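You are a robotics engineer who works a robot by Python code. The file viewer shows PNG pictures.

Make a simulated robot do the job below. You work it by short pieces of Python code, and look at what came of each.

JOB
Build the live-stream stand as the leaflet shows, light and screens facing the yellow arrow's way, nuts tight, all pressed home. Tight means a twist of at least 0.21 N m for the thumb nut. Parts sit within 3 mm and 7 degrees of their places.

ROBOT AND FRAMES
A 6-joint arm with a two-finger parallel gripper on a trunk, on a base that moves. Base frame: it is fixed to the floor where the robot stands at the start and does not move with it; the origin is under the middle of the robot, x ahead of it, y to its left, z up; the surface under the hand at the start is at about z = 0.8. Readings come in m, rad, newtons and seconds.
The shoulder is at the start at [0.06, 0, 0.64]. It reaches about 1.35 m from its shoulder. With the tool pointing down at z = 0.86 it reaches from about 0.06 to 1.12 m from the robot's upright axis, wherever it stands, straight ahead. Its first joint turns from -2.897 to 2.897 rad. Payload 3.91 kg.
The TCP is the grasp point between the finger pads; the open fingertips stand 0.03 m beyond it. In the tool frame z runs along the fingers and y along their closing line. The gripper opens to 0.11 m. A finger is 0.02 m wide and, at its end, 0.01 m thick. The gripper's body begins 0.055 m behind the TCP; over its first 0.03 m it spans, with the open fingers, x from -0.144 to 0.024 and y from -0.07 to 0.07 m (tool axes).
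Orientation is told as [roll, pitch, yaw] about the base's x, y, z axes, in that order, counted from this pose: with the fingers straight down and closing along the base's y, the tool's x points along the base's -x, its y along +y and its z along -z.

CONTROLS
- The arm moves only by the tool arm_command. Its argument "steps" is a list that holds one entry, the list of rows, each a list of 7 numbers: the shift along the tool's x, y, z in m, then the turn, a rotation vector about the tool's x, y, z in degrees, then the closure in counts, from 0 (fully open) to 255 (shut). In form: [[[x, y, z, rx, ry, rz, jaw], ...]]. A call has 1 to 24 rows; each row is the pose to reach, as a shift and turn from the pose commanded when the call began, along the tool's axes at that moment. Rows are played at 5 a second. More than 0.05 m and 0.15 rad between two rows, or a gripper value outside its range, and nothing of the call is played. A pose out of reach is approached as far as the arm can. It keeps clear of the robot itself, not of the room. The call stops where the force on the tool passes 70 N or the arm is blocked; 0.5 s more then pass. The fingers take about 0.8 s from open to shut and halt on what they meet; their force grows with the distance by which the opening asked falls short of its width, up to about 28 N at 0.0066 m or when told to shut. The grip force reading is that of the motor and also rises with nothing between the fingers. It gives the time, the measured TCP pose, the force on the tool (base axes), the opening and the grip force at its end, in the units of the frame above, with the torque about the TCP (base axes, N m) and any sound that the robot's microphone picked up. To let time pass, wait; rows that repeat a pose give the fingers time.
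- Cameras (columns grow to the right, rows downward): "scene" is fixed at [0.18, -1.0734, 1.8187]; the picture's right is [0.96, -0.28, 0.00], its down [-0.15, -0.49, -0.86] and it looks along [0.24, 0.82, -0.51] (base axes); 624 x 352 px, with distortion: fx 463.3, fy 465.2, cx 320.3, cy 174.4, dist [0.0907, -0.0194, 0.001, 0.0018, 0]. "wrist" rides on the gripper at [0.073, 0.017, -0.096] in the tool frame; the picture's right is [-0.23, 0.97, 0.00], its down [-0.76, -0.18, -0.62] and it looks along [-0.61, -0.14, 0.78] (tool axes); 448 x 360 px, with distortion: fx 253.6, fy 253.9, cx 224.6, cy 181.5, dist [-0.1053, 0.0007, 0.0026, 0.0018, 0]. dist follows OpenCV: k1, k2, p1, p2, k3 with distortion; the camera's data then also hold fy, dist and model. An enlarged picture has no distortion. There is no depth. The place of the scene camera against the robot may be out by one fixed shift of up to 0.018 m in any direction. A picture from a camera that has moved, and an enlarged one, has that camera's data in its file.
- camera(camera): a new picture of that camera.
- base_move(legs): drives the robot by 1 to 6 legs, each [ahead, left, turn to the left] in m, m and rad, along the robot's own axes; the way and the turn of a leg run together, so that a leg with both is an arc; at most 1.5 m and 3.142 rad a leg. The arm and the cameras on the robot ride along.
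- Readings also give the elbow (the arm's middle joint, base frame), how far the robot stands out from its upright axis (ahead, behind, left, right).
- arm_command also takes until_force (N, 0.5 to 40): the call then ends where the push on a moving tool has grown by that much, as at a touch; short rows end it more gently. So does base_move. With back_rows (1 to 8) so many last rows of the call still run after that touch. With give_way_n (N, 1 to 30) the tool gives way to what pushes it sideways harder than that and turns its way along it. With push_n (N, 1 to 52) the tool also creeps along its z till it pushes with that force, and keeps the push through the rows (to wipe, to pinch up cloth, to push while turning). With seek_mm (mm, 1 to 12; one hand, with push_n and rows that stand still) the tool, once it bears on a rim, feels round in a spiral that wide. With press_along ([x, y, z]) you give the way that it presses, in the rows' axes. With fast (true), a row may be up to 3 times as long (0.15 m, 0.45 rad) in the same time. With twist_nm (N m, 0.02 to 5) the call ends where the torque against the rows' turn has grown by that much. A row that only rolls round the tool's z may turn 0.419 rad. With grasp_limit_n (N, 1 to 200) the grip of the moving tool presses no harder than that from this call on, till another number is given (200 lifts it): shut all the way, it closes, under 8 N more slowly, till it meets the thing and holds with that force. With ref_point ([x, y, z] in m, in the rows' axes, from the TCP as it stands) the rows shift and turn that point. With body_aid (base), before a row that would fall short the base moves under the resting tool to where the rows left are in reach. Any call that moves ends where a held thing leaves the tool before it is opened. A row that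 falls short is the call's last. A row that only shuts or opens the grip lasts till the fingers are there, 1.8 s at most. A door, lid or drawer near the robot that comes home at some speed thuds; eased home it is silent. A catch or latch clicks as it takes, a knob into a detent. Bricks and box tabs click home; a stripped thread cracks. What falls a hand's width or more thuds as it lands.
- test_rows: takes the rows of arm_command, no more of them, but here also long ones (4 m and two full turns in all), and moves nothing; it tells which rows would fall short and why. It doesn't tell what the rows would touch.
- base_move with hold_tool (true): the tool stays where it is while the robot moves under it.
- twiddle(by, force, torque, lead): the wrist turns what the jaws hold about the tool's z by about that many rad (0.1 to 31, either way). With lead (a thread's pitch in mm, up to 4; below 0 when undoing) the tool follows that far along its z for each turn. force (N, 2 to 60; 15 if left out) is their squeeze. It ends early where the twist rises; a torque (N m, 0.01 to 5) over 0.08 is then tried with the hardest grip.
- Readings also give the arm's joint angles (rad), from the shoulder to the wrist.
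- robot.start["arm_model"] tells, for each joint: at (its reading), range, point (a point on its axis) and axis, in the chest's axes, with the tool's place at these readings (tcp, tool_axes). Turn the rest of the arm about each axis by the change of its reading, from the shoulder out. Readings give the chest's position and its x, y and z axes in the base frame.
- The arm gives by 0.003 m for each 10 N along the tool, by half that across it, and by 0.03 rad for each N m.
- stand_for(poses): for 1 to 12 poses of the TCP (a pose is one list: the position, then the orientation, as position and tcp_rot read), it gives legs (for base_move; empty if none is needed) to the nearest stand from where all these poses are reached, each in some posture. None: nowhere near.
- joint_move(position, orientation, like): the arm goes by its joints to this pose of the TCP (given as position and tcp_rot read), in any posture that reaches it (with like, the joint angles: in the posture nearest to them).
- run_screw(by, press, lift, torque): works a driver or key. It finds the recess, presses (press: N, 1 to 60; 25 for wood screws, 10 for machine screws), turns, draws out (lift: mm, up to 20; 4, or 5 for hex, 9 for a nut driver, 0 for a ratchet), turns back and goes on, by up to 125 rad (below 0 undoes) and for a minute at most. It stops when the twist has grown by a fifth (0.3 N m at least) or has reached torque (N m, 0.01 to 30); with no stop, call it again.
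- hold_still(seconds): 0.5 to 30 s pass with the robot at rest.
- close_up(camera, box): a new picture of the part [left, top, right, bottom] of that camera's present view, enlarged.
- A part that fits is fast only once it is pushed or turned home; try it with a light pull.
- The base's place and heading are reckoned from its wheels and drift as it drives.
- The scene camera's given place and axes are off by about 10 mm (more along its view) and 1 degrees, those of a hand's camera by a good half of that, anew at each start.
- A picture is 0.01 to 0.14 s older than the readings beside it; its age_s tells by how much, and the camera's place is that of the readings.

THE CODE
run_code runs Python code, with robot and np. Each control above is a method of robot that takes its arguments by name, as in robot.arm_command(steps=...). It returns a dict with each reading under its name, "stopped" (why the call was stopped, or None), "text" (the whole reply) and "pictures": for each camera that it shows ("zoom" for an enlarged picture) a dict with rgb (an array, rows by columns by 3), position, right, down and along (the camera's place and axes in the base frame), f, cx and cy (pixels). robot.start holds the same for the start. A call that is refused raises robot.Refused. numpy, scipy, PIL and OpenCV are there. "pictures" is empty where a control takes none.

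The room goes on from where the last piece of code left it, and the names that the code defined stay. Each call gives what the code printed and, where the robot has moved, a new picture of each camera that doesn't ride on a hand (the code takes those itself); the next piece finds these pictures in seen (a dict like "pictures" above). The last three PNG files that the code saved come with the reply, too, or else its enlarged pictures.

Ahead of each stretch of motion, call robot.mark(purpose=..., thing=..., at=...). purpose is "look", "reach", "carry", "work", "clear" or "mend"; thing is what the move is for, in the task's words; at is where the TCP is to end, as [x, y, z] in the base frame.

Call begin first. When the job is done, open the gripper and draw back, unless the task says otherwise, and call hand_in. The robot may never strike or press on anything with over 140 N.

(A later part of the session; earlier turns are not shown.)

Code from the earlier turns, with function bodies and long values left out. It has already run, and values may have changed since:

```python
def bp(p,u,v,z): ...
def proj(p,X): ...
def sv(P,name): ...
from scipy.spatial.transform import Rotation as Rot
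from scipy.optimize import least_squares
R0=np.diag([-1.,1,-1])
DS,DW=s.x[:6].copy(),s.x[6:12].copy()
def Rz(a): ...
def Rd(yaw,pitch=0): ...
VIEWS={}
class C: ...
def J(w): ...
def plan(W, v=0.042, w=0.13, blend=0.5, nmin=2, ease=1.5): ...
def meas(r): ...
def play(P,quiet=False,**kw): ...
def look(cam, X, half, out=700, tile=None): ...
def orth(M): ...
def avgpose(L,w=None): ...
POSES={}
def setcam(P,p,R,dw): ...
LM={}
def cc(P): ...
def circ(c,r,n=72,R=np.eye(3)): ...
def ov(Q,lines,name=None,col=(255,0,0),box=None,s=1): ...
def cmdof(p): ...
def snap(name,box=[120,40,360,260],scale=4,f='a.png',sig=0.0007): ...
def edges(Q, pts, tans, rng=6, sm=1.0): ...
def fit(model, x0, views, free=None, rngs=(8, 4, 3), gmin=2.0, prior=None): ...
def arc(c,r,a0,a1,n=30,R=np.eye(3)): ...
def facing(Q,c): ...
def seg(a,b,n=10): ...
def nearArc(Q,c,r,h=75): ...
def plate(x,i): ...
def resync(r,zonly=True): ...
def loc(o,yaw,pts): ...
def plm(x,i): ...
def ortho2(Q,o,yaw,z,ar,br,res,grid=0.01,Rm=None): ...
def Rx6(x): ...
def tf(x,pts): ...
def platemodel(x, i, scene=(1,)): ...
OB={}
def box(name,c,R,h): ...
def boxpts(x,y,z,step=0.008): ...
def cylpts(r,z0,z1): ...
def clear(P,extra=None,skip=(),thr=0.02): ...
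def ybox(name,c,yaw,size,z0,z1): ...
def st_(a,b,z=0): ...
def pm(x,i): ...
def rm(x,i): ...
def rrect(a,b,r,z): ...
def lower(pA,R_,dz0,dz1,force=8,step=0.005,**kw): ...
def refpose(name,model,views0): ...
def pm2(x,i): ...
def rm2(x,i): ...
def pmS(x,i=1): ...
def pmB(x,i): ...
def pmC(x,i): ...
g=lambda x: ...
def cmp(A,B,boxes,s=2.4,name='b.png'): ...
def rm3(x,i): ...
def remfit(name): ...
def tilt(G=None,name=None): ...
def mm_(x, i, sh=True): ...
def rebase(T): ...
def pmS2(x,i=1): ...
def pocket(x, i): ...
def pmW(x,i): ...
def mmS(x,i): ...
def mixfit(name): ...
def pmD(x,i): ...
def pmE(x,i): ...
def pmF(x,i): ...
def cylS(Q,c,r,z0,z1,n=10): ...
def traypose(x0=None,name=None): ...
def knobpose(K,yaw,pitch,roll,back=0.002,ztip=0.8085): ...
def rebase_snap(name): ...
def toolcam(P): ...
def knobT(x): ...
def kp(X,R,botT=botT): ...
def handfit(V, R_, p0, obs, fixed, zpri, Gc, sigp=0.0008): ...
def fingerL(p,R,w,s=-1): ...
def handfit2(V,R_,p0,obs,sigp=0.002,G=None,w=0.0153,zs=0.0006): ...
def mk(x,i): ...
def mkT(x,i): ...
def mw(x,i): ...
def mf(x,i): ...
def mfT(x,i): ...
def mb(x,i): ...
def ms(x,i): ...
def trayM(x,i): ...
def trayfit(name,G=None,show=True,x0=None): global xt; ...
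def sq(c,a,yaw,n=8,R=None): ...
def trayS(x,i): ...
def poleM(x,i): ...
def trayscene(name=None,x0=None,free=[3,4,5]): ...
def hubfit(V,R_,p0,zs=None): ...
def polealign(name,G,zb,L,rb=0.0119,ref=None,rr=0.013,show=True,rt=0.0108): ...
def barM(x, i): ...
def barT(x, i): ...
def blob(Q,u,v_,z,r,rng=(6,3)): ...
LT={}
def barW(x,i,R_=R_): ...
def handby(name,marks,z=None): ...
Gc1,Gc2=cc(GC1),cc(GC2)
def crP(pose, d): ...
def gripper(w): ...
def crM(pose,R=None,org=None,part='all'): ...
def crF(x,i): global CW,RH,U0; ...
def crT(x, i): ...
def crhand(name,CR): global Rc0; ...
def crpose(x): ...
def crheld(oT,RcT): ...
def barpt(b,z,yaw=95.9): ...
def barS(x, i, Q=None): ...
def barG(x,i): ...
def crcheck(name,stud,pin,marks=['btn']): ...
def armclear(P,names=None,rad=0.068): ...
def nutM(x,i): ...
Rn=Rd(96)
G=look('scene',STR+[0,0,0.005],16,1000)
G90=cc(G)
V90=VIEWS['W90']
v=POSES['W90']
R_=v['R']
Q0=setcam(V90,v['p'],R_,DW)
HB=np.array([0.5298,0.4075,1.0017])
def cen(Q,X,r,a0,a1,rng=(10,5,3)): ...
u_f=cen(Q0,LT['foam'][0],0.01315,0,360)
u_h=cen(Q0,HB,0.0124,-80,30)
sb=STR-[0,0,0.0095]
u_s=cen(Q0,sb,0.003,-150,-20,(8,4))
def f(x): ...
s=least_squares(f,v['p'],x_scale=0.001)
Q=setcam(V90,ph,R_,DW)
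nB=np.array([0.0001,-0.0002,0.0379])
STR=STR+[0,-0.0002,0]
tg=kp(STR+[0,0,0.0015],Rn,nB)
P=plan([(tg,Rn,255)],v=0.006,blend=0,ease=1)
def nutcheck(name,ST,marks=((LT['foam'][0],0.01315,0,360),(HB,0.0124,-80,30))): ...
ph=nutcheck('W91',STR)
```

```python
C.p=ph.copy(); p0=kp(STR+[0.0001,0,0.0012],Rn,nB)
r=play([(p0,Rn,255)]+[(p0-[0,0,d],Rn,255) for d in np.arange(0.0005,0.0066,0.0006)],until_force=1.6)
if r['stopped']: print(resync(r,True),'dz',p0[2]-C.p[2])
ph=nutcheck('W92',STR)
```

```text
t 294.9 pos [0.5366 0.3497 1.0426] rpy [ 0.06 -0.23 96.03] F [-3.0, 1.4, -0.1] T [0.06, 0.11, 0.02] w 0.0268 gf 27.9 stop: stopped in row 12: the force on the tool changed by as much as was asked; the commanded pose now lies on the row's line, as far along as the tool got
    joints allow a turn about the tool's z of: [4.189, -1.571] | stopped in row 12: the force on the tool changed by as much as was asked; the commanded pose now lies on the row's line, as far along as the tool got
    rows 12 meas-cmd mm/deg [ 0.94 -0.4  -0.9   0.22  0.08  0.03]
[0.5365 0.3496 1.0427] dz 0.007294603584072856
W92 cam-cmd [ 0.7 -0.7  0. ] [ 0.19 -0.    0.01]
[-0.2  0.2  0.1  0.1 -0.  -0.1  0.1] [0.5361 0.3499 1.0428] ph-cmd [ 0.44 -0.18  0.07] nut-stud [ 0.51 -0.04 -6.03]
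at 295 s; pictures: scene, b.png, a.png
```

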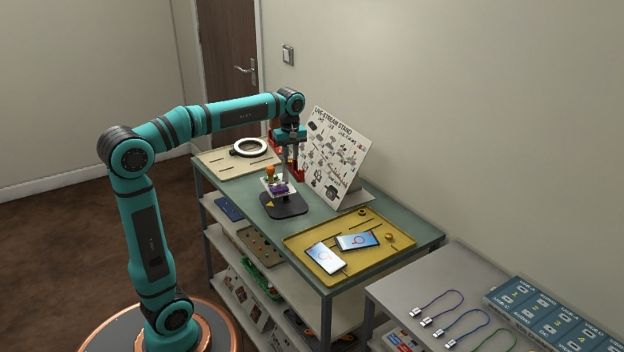

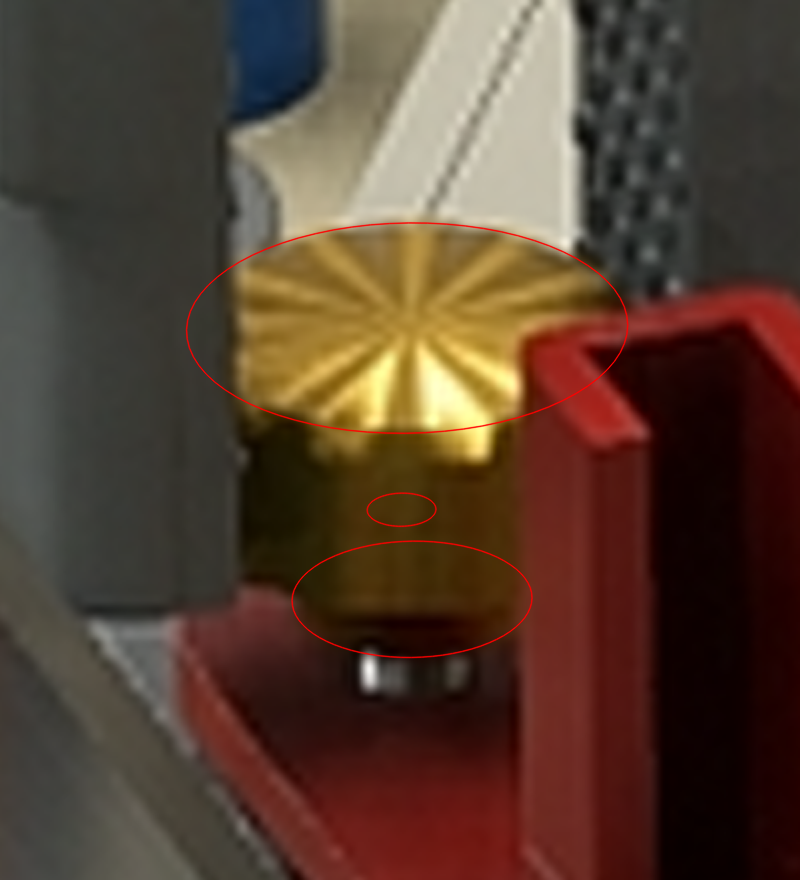

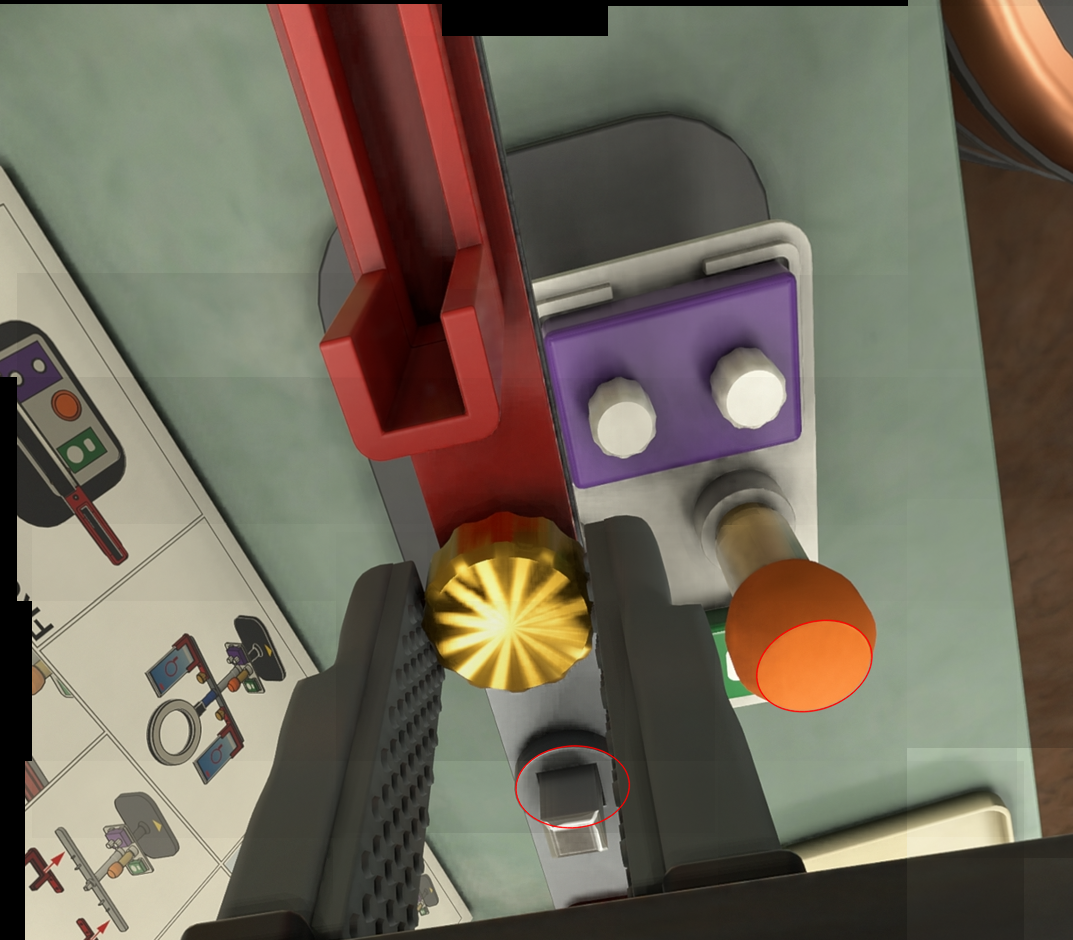

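```python
p0=C.p+[-0.0008,0.0002,0]
r=play([(p0,Rn,255),(p0,Rn,255)])
r=play([(p0-[0,0,d],Rn,255) for d in np.arange(0.0005,0.0046,0.0005)],until_force=1.6)
if r['stopped']: print(resync(r,True),'dz',p0[2]-C.p[2])
ph=nutcheck('W93',STR)
```

```text
t 295.4 pos [0.5363 0.3498 1.0427] rpy [-0.06 -0.11 95.91] F [-1.9, 0.8, -1.6] T [0.01, 0.07, -0.02] w 0.0268 gf 28.1 stop: None
    joints allow a turn about the tool's z of: [4.189, -1.571]
    rows 2 meas-cmd mm/deg [ 1.44 -0.5  -0.01  0.12 -0.05 -0.09]
t 297.1 pos [0.5345 0.3508 1.0434] rpy [-0.23 -0.17 95.91] F [0.3, 0.7, 0.8] T [0.05, -0.02, -0.01] w 0.0268 gf 27.7 stop: stopped in row 6: the force on the tool changed by as much as was asked; the commanded pose now lies on the row's line, as far along as the tool got
    joints allow a turn about the tool's z of: [4.189, -1.571] | stopped in row 6: the force on the tool changed by as much as was asked; the commanded pose now lies on the row's line, as far along as the tool got
    rows 9 meas-cmd mm/deg [-0.36  0.5   5.19  0.19 -0.21 -0.09]
[0.535  0.3505 1.0435] dz -0.0005197964966556778
W93 cam-cmd [ 0.7 -0.1  0.3] [ 0.16 -0.1  -0.17]
[ 0.3 -0.5 -0.1  0.1 -0.1 -0.1 -0. ] [0.5356 0.3495 1.0433] ph-cmd [ 0.78 -0.81  0.07] nut-stud [ 0.18 -0.49 -5.5 ]
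at 297 s; pictures: scene, b.png, a.png
```

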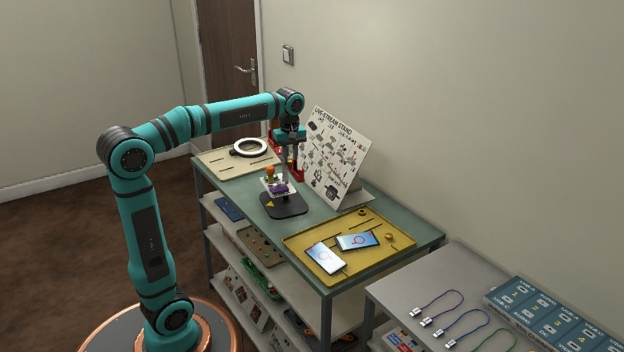

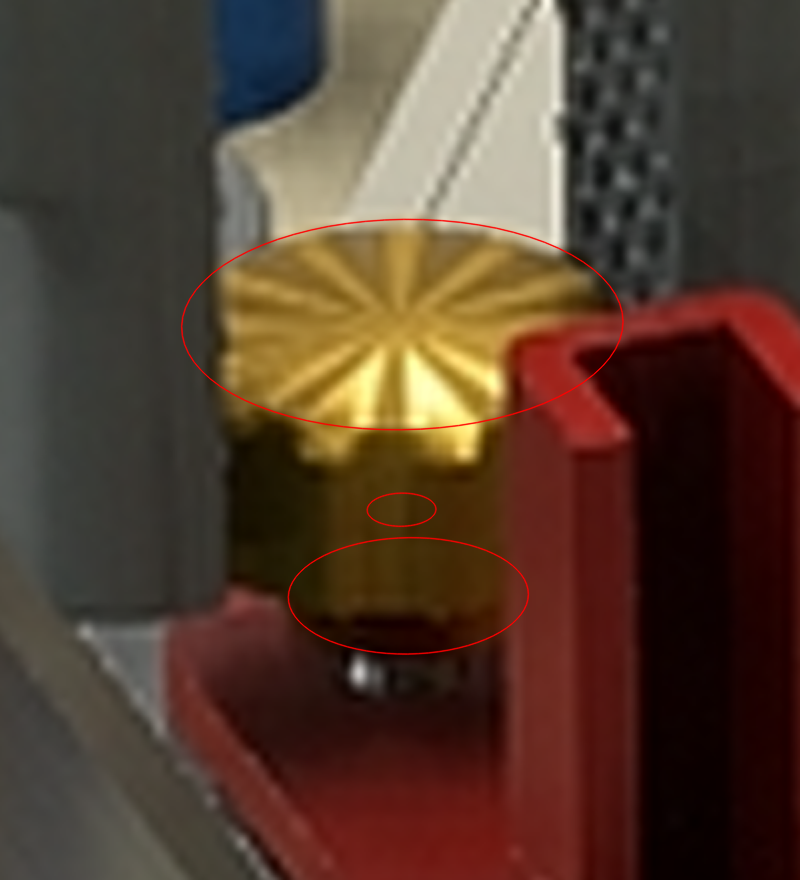

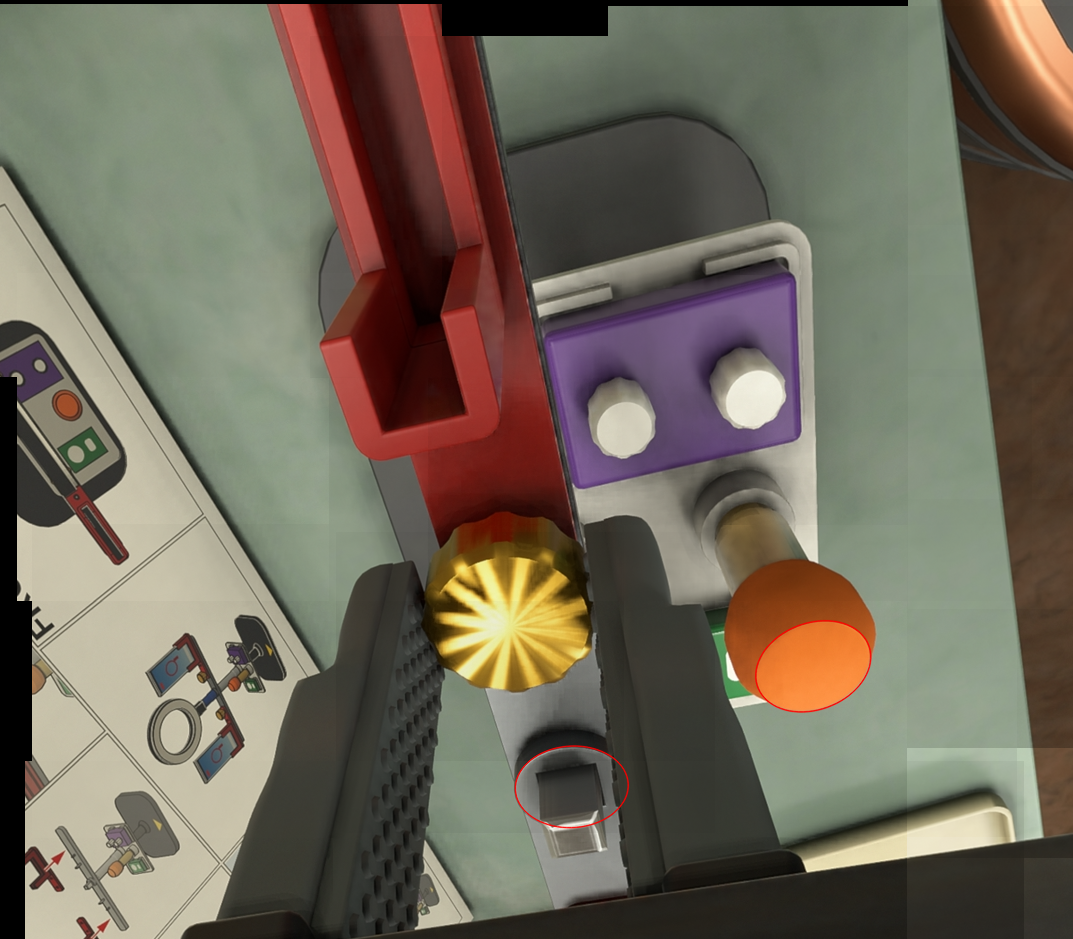

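```python
def nutz(ST,name=None):
    # height of the nut's top from the scene picture is read by eye; returns the picture
    G=cc(look('scene',ST+[0,0,0.005],16,1000))
    if name: ov(G,[circ([ST[0],ST[1],z],0.0128) for z in (1.0228,1.0184)],name,box=[300,280,700,720],s=2)
    return G
robot.mark(purpose='work',thing='thumb nut',at=(C.p-[0,0,0.004]).tolist())
z0=meas(C.last)[0][2]; Ra=C.R.copy()
P=[(C.p,Ra@Rz(a),255) for a in np.r_[0.2,np.arange(0.6,3.9,0.4),4.0]]
r=play(P,push_n=1.5,twist_nm=0.15); print(r['text'][-300:])
ph=nutcheck('W94',STR,marks=((LT['foam'][0],0.01315,0,360),)) if False else None
V=snap('W94',box=[90,0,370,250],scale=3.4,f='a.png'); print(POSES['W94']['p'],z0); G=nutz(STR,'b.png')
```

```text
t 300.6 pos [0.5346 0.3493 1.0428] rpy [   0.06    0.11 -132.87] F [0.4, -0.8, 0.4] T [-0.1, 0.04, 0.0] w 0.0268 gf 28.0 stop: None
    joints allow a turn about the tool's z of: [0.175, -5.585]
    rows 11 meas-cmd mm/deg [-0.26 -1.   -0.43  0.04 -0.12  0.31]
lbow: [0.0227, 0.1401, 1.2332]
joints allow a turn about the tool's z of: [0.175, -5.585]
robot x, y, heading: [-0.007, 0.1473, -0.003]
stands out: [0.632, 0.305, 0.305, 0.305]
chest position: [0.0519, 0.15, 0.6388]
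chest axes: [[1.0, -0.0027, -0.0023], [0.0027, 1.0, -0.0004], [0.0023, 0.0004, 1.0]]
W94 cam-cmd [ 0.3 -1.6 -1.3] [ 0.08 -0.08  0.41]
[0.5349 0.349  1.0424] 1.0434
at 301 s; pictures: scene, a.png, b.png
```

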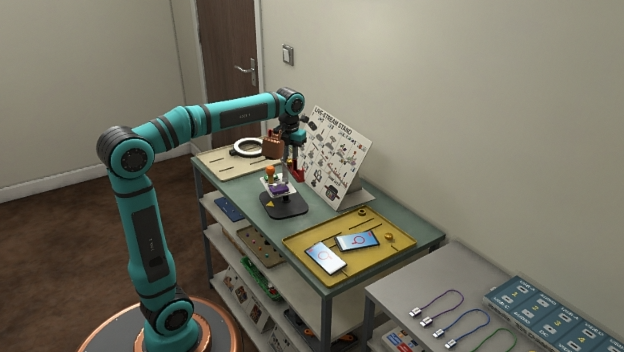

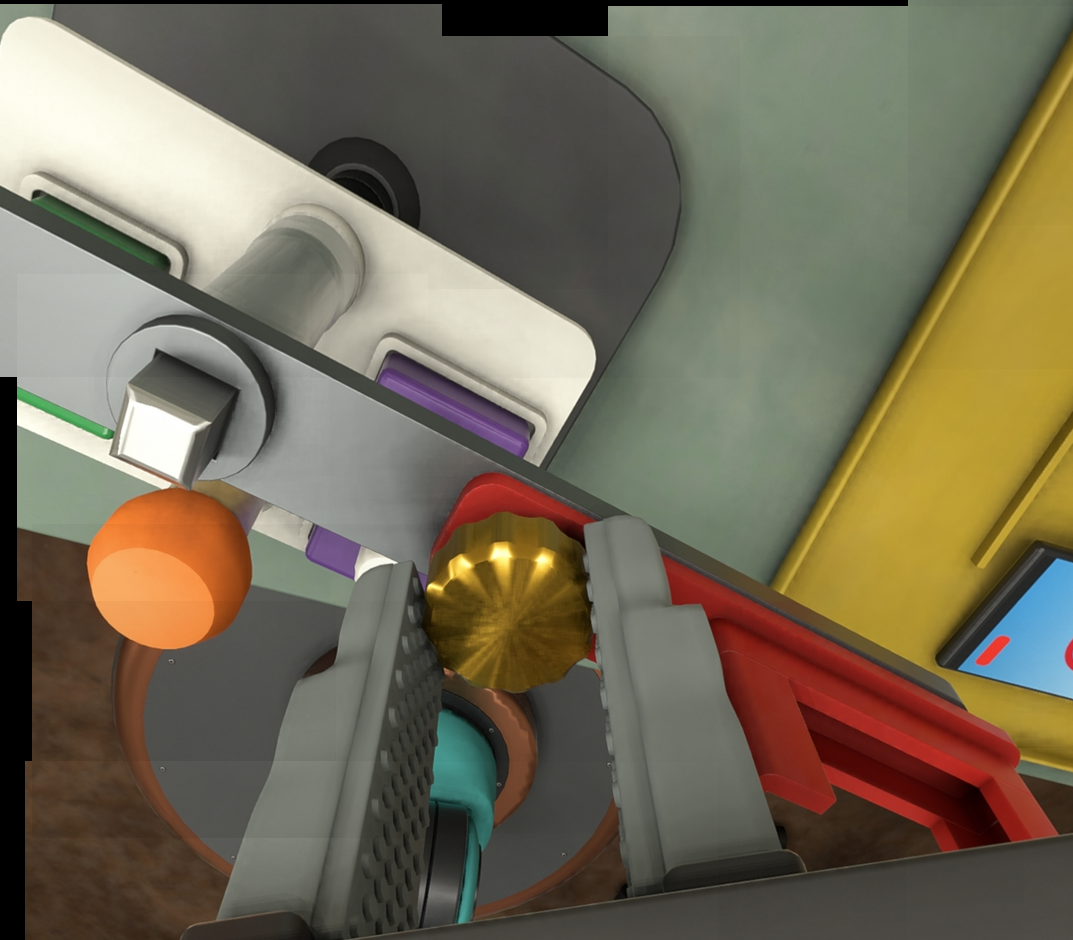

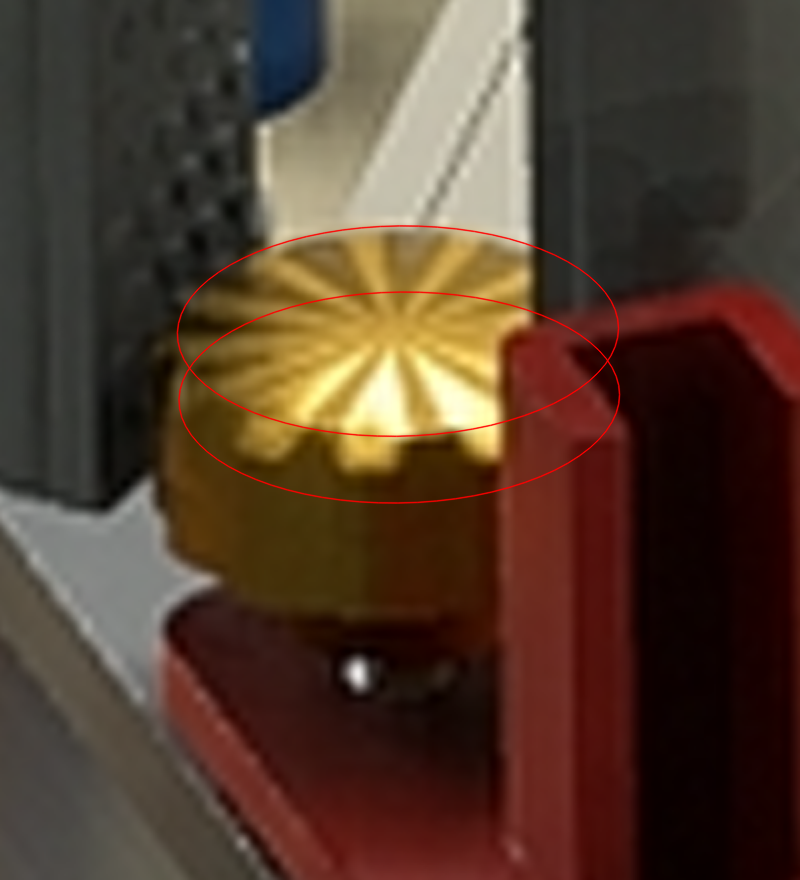

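```python
r=robot.twiddle(by=31,force=12,torque=0.3,lead=1.0); C.last=r; print(r['text'])
p,R=meas(r); C.p,C.R=p.copy(),R.copy(); C.jaw=J(r['gripper_width'])
V=snap('W95',box=[90,0,370,250],scale=3.4,f='a.png'); G=nutz(STR,'b.png')
```

```text
t: 367.1
position: [0.5337, 0.3501, 1.0398]
tcp_rot: [0.017, -0.001, -2.15]
force: [-0.5, -0.6, -0.5]
mean force: [0.05, -0.02, 0.15]
wrist_torque: [0.0, -0.05, 0.02]
gripper_width: 0.0419
finger_force: 0.0
joint angles: [-0.401, -0.129, 0.0, 1.763, -0.014, 1.496, 2.548]
elbow: [0.0227, 0.1366, 1.2331]
robot x, y, heading: [-0.007, 0.1474, -0.003]
stands out: [0.621, 0.305, 0.305, 0.305]
chest position: [0.0519, 0.15, 0.6388]
chest axes: [[1.0, -0.0027, -0.0023], [0.0027, 1.0, -0.0006], [0.0023, 0.0005, 1.0]]
fingers rolled: 18.675
strokes: 7
W95 cam-cmd [ 1.1 -1.7 -0.7] [ 0.04 -0.01  0.07]
at 367 s; pictures: scene, a.png, b.png
```

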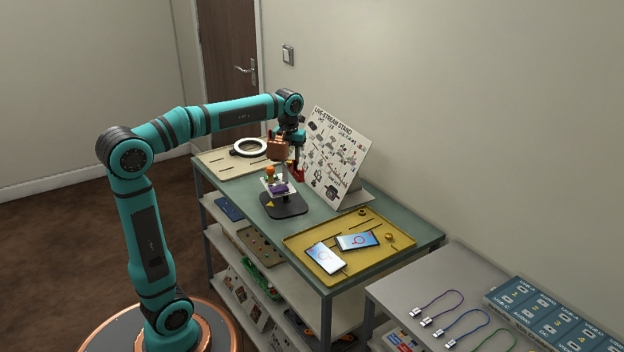

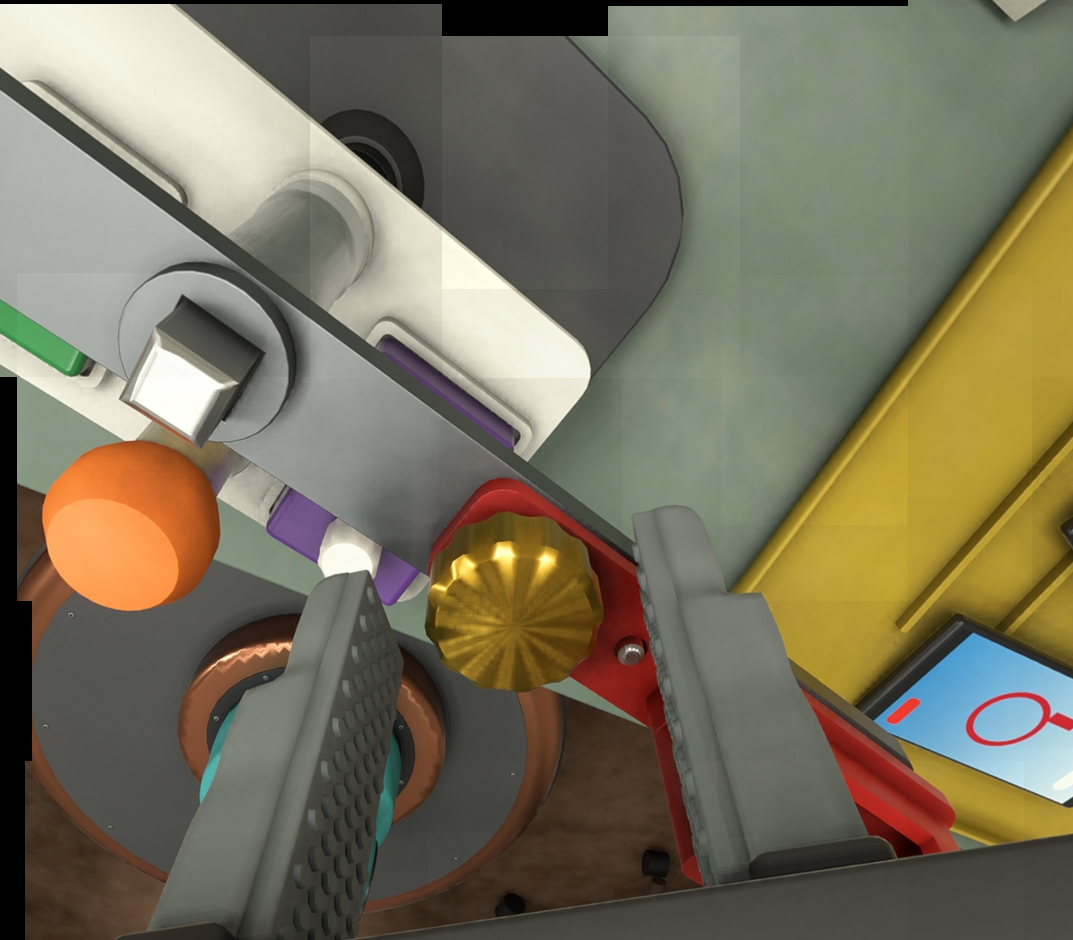

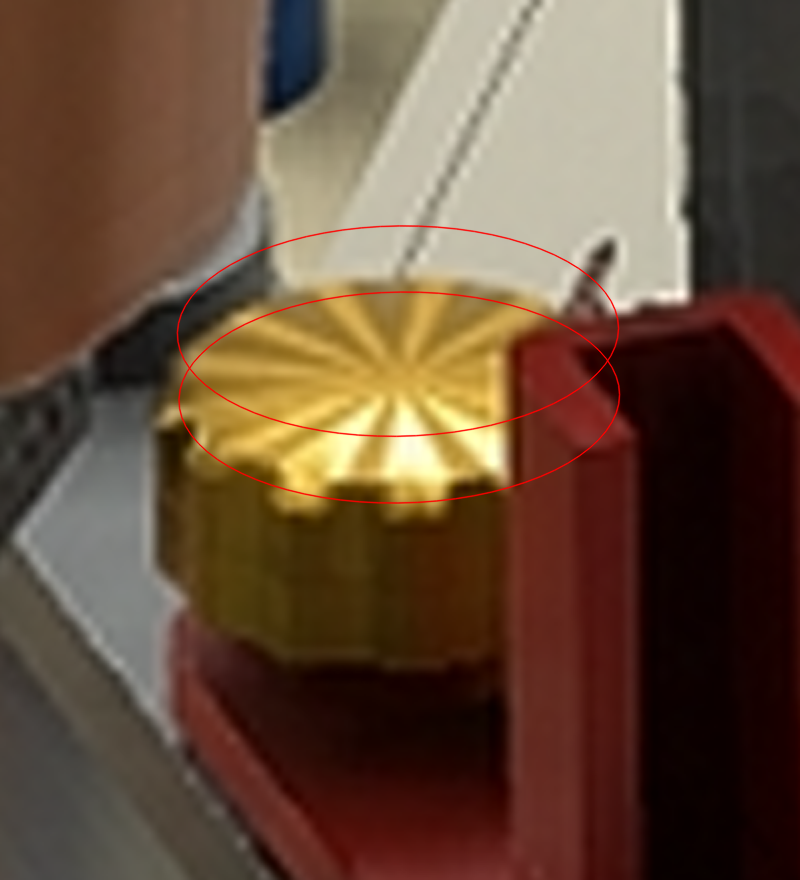

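```python
print(r['stopped'])
r=robot.twiddle(by=14,force=12,torque=0.3,lead=1.0); C.last=r; print(r['text']); print(r['stopped'])
p,R=meas(r); C.p,C.R=p.copy(),R.copy(); C.jaw=J(r['gripper_width'])
V=snap('W96',box=[90,0,370,250],scale=3.4,f='a.png'); G=nutz(STR,'b.png')
G=look('scene',st_(0,0.0,0.95),50,1000); sv(G,'c.png')
```

```text
None
t: 409.2
position: [0.5351, 0.3483, 1.0392]
tcp_rot: [0.018, -0.013, -2.153]
force: [-0.2, -0.9, 0.2]
mean force: [-0.31, -0.26, -0.04]
wrist_torque: [-0.02, 0.0, -0.04]
gripper_width: 0.043
finger_force: 0.0
joint angles: [-0.401, -0.126, 0.0, 1.759, -0.023, 1.504, 2.552]
elbow: [0.0268, 0.1382, 1.2332]
robot x, y, heading: [-0.0069, 0.1474, -0.003]
stands out: [0.623, 0.305, 0.305, 0.305]
chest position: [0.0519, 0.1501, 0.6388]
chest axes: [[1.0, -0.0027, -0.0023], [0.0027, 1.0, -0.0006], [0.0023, 0.0006, 1.0]]
fingers rolled: 5.585
strokes: 5
stopped: the twist at the wrist rose to the torque asked for
the twist at the wrist rose to the torque asked for
W96 cam-cmd [ 1.  -0.4 -0.6] [0.15 0.04 0.03]
at 409 s; pictures: scene, a.png, b.png, c.png
```

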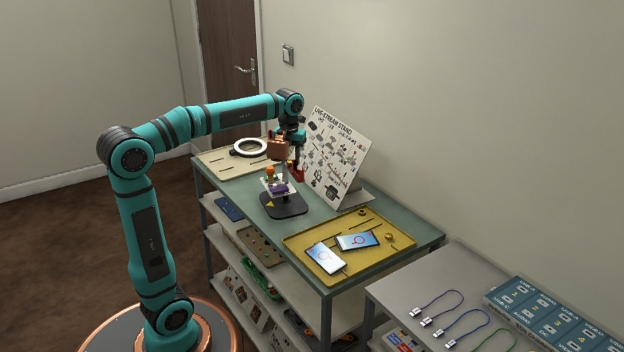

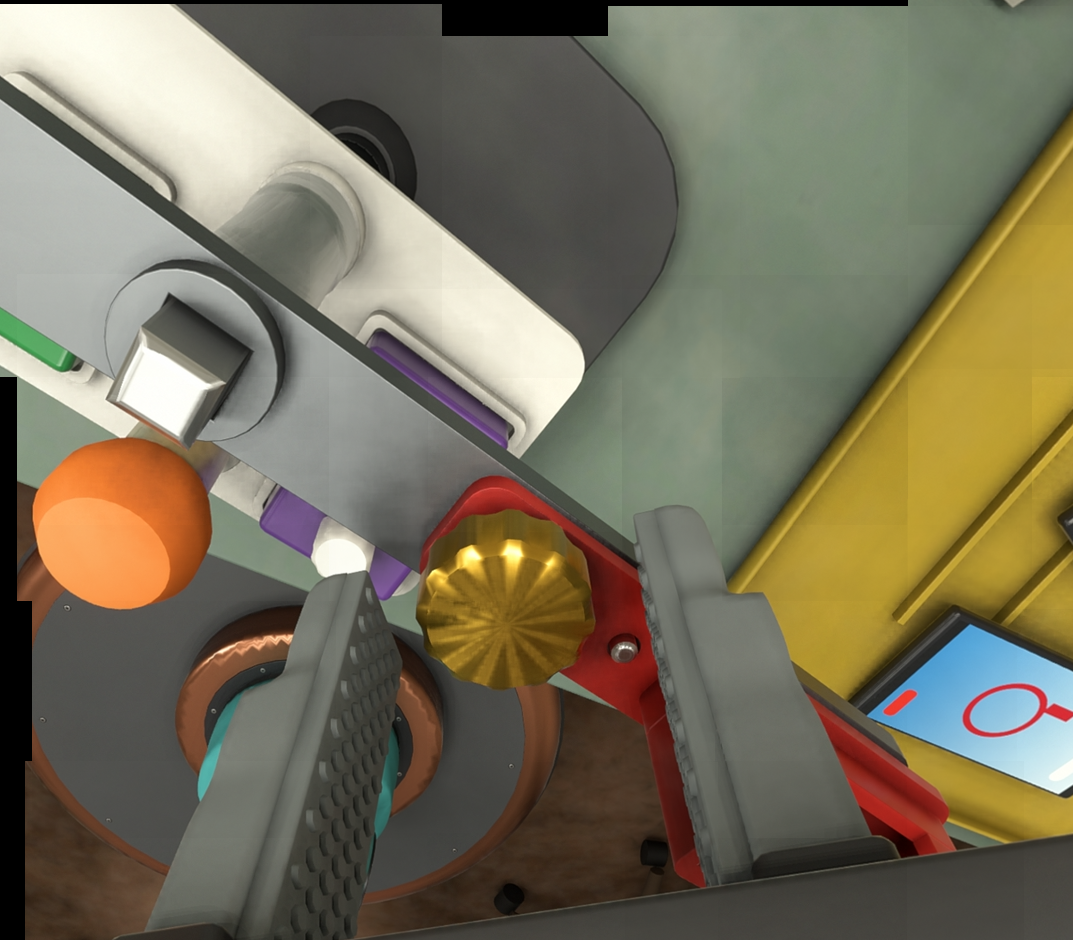

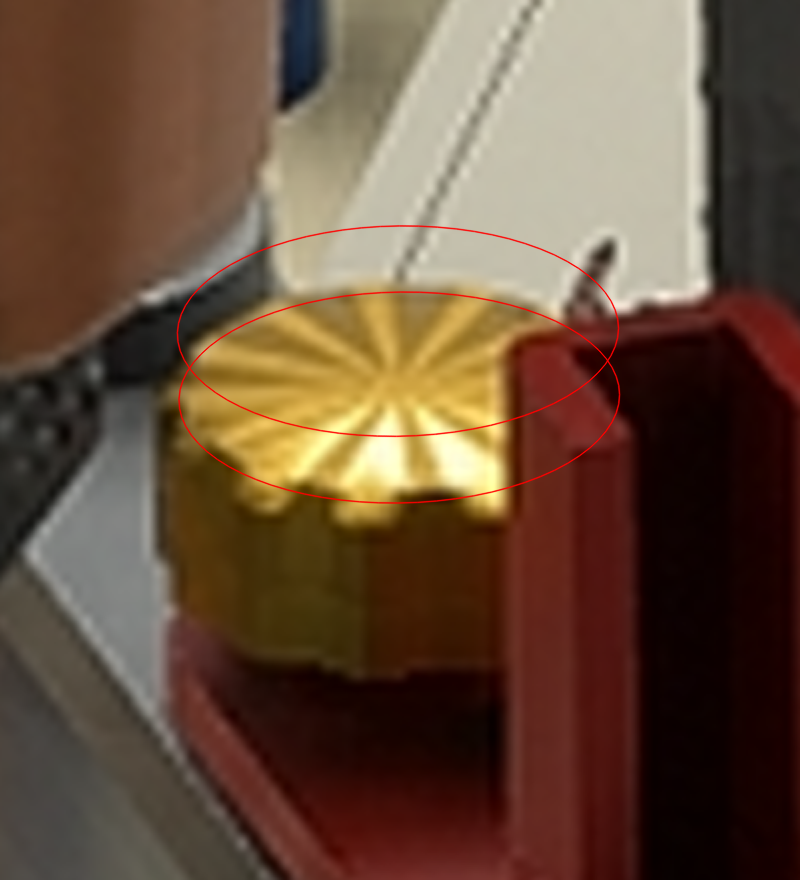

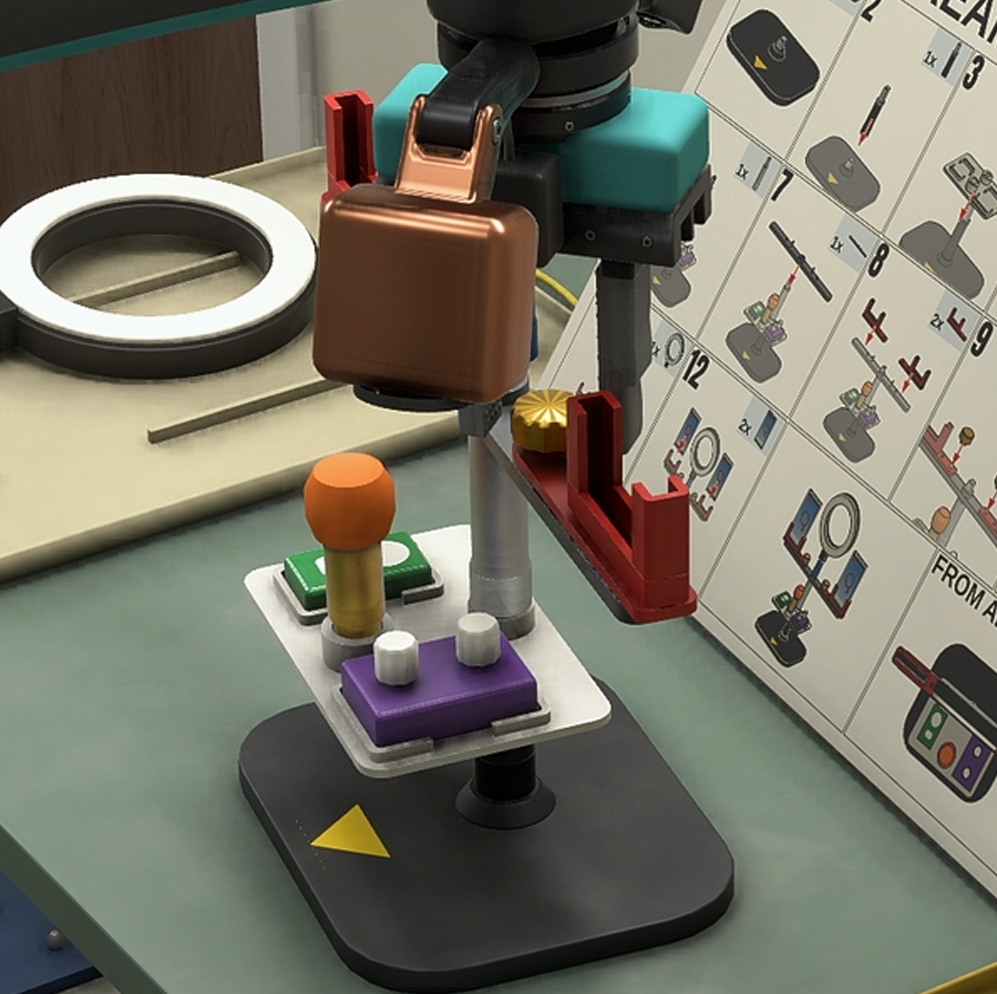

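```python
def recentre(name,uv):
    V=VIEWS[name]; v=POSES[name]; Qt=toolcam(V); zt=v['p'][2]-1.0191; nT=bp(Qt,*uv,zt); print('nut in tool',nT)
    yaw=np.degrees(Rot.from_matrix(C.R@R0.T).as_euler('xyz')[2]); Rn_=Rd(yaw); c=C.p+C.R@(nT-[0,-0.0002,0]); return c-Rn_@[0,0,zt],Rn_
p1,Rn1=recentre('W96',(505,620)); print(p1-C.p)
r=play([(p1,Rn1,J(0.036)),(p1,Rn1,255)],grasp_limit_n=200)
T0=np.array(r['wrist_torque']); Ra=C.R.copy()
r=play([(p1,Ra@Rz(a),255) for a in np.arange(0.012,0.2,0.012)],twist_nm=0.27)
print(T0,r['wrist_torque'],np.degrees(Rot.from_matrix(Ra.T@meas(r)[1]).as_rotvec()))
V=snap('W97',box=[90,0,370,250],scale=3.4,f='a.png')
```

```text
nut in tool [ 0.0014 -0.0006  0.0198]
[ 0.0005  0.001  -0.    ]
t 409.9 pos [0.5352 0.3495 1.0382] rpy [   0.34   -0.06 -123.13] F [-0.2, -1.9, 0.0] T [-0.16, -0.07, 0.06] w 0.0268 gf 27.8 stop: None
    joints allow a turn about the tool's z of: [0.349, -5.411]
    rows 2 meas-cmd mm/deg [-0.45  0.24 -0.98 -0.24 -0.26  0.23]
t 415.3 pos [0.5352 0.3499 1.0381] rpy [   0.11    0.11 -131.78] F [1.2, -0.4, 0.1] T [0.06, -0.03, -0.12] w 0.0267 gf 28.1 stop: stopped in row 15: the torque grew by the amount asked; the commanded pose is now the measured one
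    joints allow a turn about the tool's z of: [0.175, -5.585] | stopped in row 15: the torque grew by the amount asked; the commanded pose is now the measured one
    rows 16 meas-cmd mm/deg [-0.45  0.64 -1.08  0.01 -0.16  2.58]
[-0.16 -0.07  0.06] [0.06, -0.03, -0.12] [-0.1228  0.106   8.4226]
W97 cam-cmd [ 0.2 -0.4  0.7] [ 0.06 -0.12  2.54]
at 415 s; pictures: scene, a.png
```

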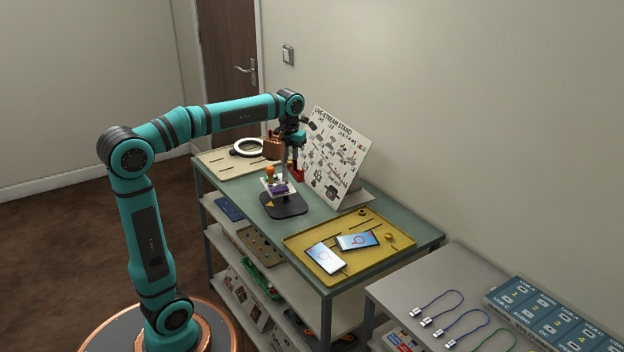

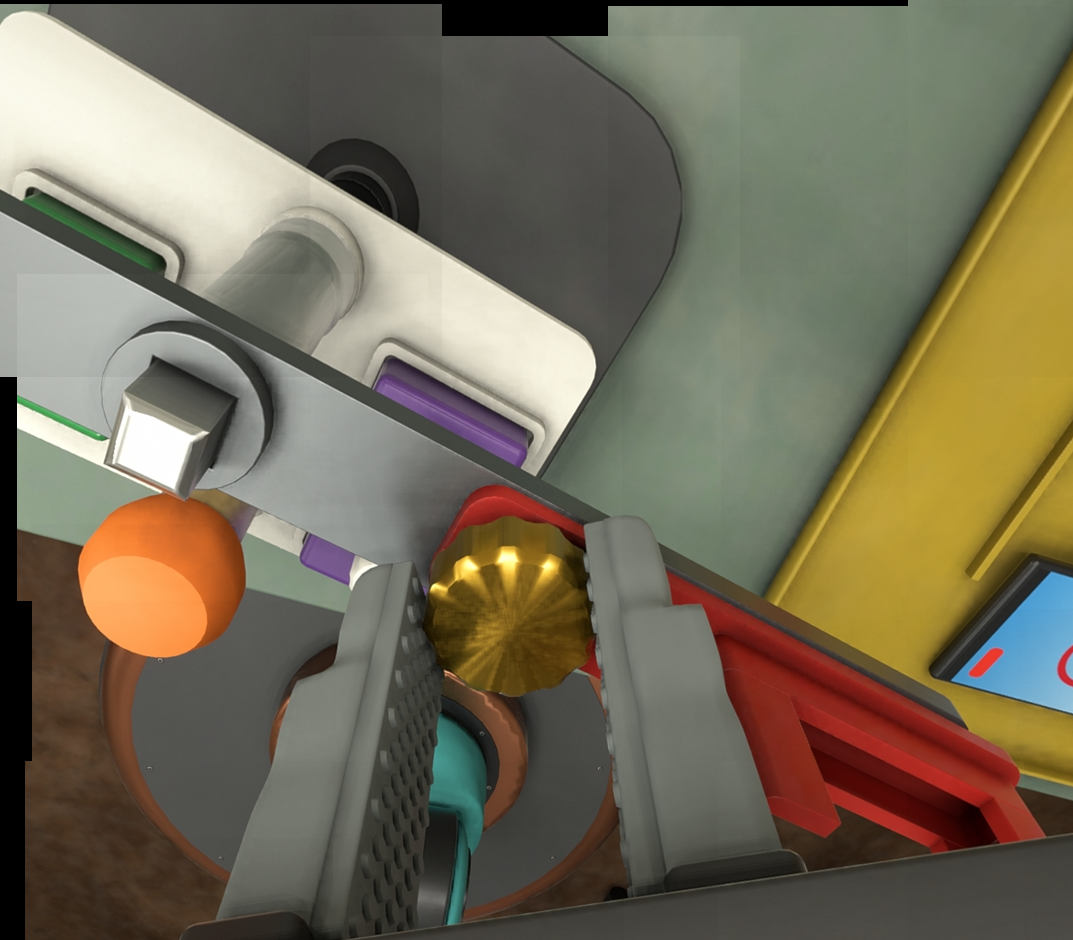

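```python
p,R=avgpose([meas(r),POSES['W97']['tc']]); C.p,C.R=p,orth(R)
OB['nutR']=(barpt(-0.0576,1.01),np.eye(3),np.array([0.0143,0.0143,0.0095]))
robot.mark(purpose='clear',thing='thumb nut',at=(C.p+[0,0,0.05]).tolist())
r=play([(C.p,C.R,J(0.035))])
N2=bp(Gc2,308,692,0.821); print(N2,LM['nut2'])
RN=Rd(-10); pN=np.array([N2[0],N2[1],0.8408]); hov=pN+[0,0,0.026]; jw=J(0.04)
W=[(C.p+[0,0,0.05],None,J(0.035)),([0.62,0.27,1.10],Rd(-90),jw),([0.80,0.095,0.95],RN,jw),(hov+[-0.004,0.002,0.02],RN,jw)]
P=plan(W,blend=0.4,w=0.145,v=0.045)+[(hov+[-0.001,0.0005,0.009],RN,jw),(hov+[0,0,0.003],RN,jw),(hov,RN,jw),(hov,RN,jw)]; clear(P+[(pN,RN,jw)],thr=0.03); armclear(P+[(pN,RN,jw)])
```

```text
t 415.9 pos [0.5349 0.3498 1.0379] rpy [   0.11    0.17 -131.38] F [-0.6, -0.3, -0.1] T [0.0, 0.03, 0.0] w 0.0349 gf 0.0 stop: None
    mean force: [0.42, 0.13, 0.16] | joints allow a turn about the tool's z of: [0.175, -5.585]
    rows 1 meas-cmd mm/deg [-0.63  0.43 -1.11  0.02 -0.06  0.42]
[0.8214 0.0804 0.821 ] [0.8232 0.082  0.8191]
rows 24 clear: {'fingers-table': (7, 23), 'fingers-grey': (21, 0), 'fingers-bar': (28, 0), 'fingers-studs': (13, 0), 'fingers-crR': (7, 0), 'fingers-nutR': (5, 0)}
   end q [ 0.09  0.34  1.57 -0.    1.23  0.09] max step 0.18 err 0.0000 margin 0.31
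arm: {}
at 416 s; pictures: scene
```

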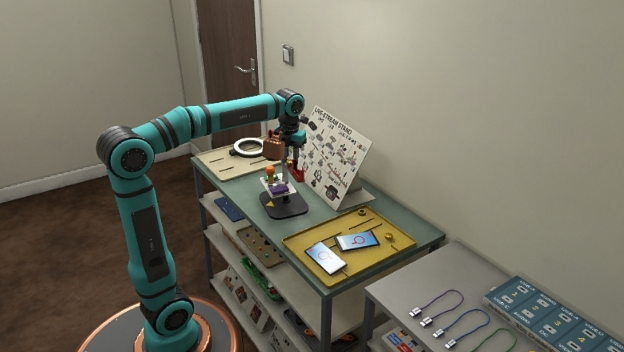

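```python
robot.mark(purpose='reach',thing='thumb nut',at=pN.tolist())
r=play(P)
V=snap('W98',box=[110,60,350,260],scale=4,f=None); Q=cc(V); v=POSES['W98']
ov(Q,[circ([N2[0],N2[1],0.821],0.0128),circ(N2,0.001)],'a.png')
G=look('scene',st_(0,0.0,0.95),50,1000); sv(G,'b.png')
```

```text
t 421.3 pos [0.8229 0.08   0.8664] rpy [ 0.29 -0.11 -9.74] F [0.0, -0.3, 0.4] T [0.0, -0.03, 0.03] w 0.0397 gf 0.1 stop: None
    joints allow a turn about the tool's z of: [2.793, -2.967]
    rows 23 meas-cmd mm/deg [ 1.54 -0.36 -0.4   0.26 -0.16  0.26]
W98 cam-cmd [ 2.4  0.6 -0.8] [ 0.14 -0.2   0.15]
at 421 s; pictures: scene, a.png, b.png
```

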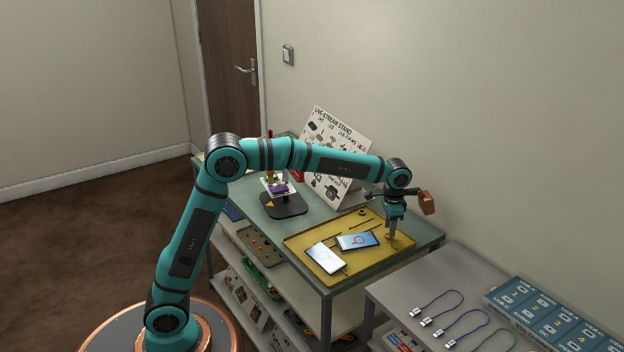

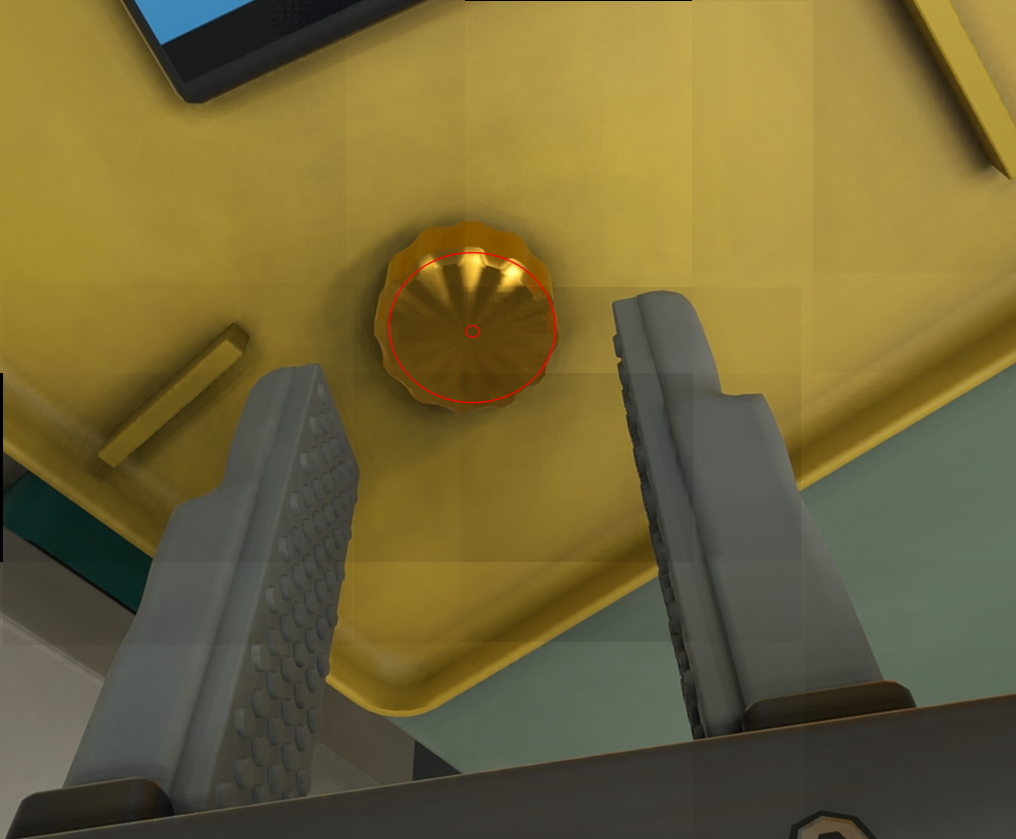

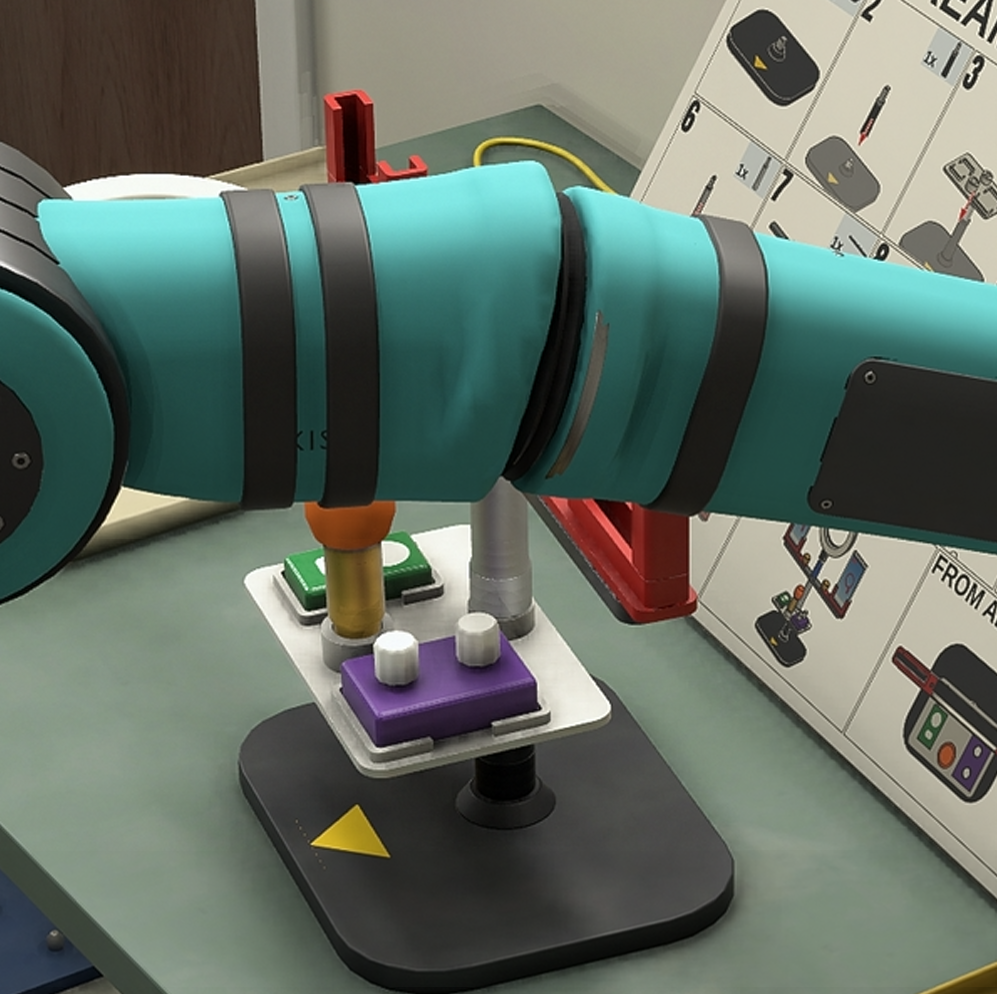

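```python
nc=bp(Q,467,335,0.821); print(nc)
C.p=v['p']-[0.0005,0,0]; C.R=orth(C.R+v['R']); pN=np.array([nc[0],nc[1],0.8406]); jw=J(0.036)
P=[(pN+[0,0,z],RN,jw) for z in (0.022,0.015,0.008,0.003,0.0005,0,0)]
r=play(P,until_force=4)
V=snap('W99',box=[110,60,350,260],scale=4,f=None); v=POSES['W99']
Qt=toolcam(V); zt=v['p'][2]-0.821; ov(Qt,[circ([0,-0.0002,zt],0.0128),circ([0,-0.0002,zt],0.001)],'a.png',box=[300,250,700,600],s=2.5); print(v['p'],zt)
```

```text
[0.8217 0.0794 0.821 ]
t 423.1 pos [0.8215 0.0813 0.841 ] rpy [ 0.29 -0.11 -9.74] F [1.0, -1.1, -0.2] T [-0.03, 0.02, -0.01] w 0.0359 gf 0.1 stop: None
    joints allow a turn about the tool's z of: [2.793, -2.967]
    rows 7 meas-cmd mm/deg [-0.21  1.93  0.4   0.26 -0.16  0.26]
W99 cam-cmd [-0.7  3.1  0.6] [ 0.1  -0.08  0.25]
[0.8212 0.0819 0.8411] 0.02012162475727508
at 423 s; pictures: scene, a.png
```

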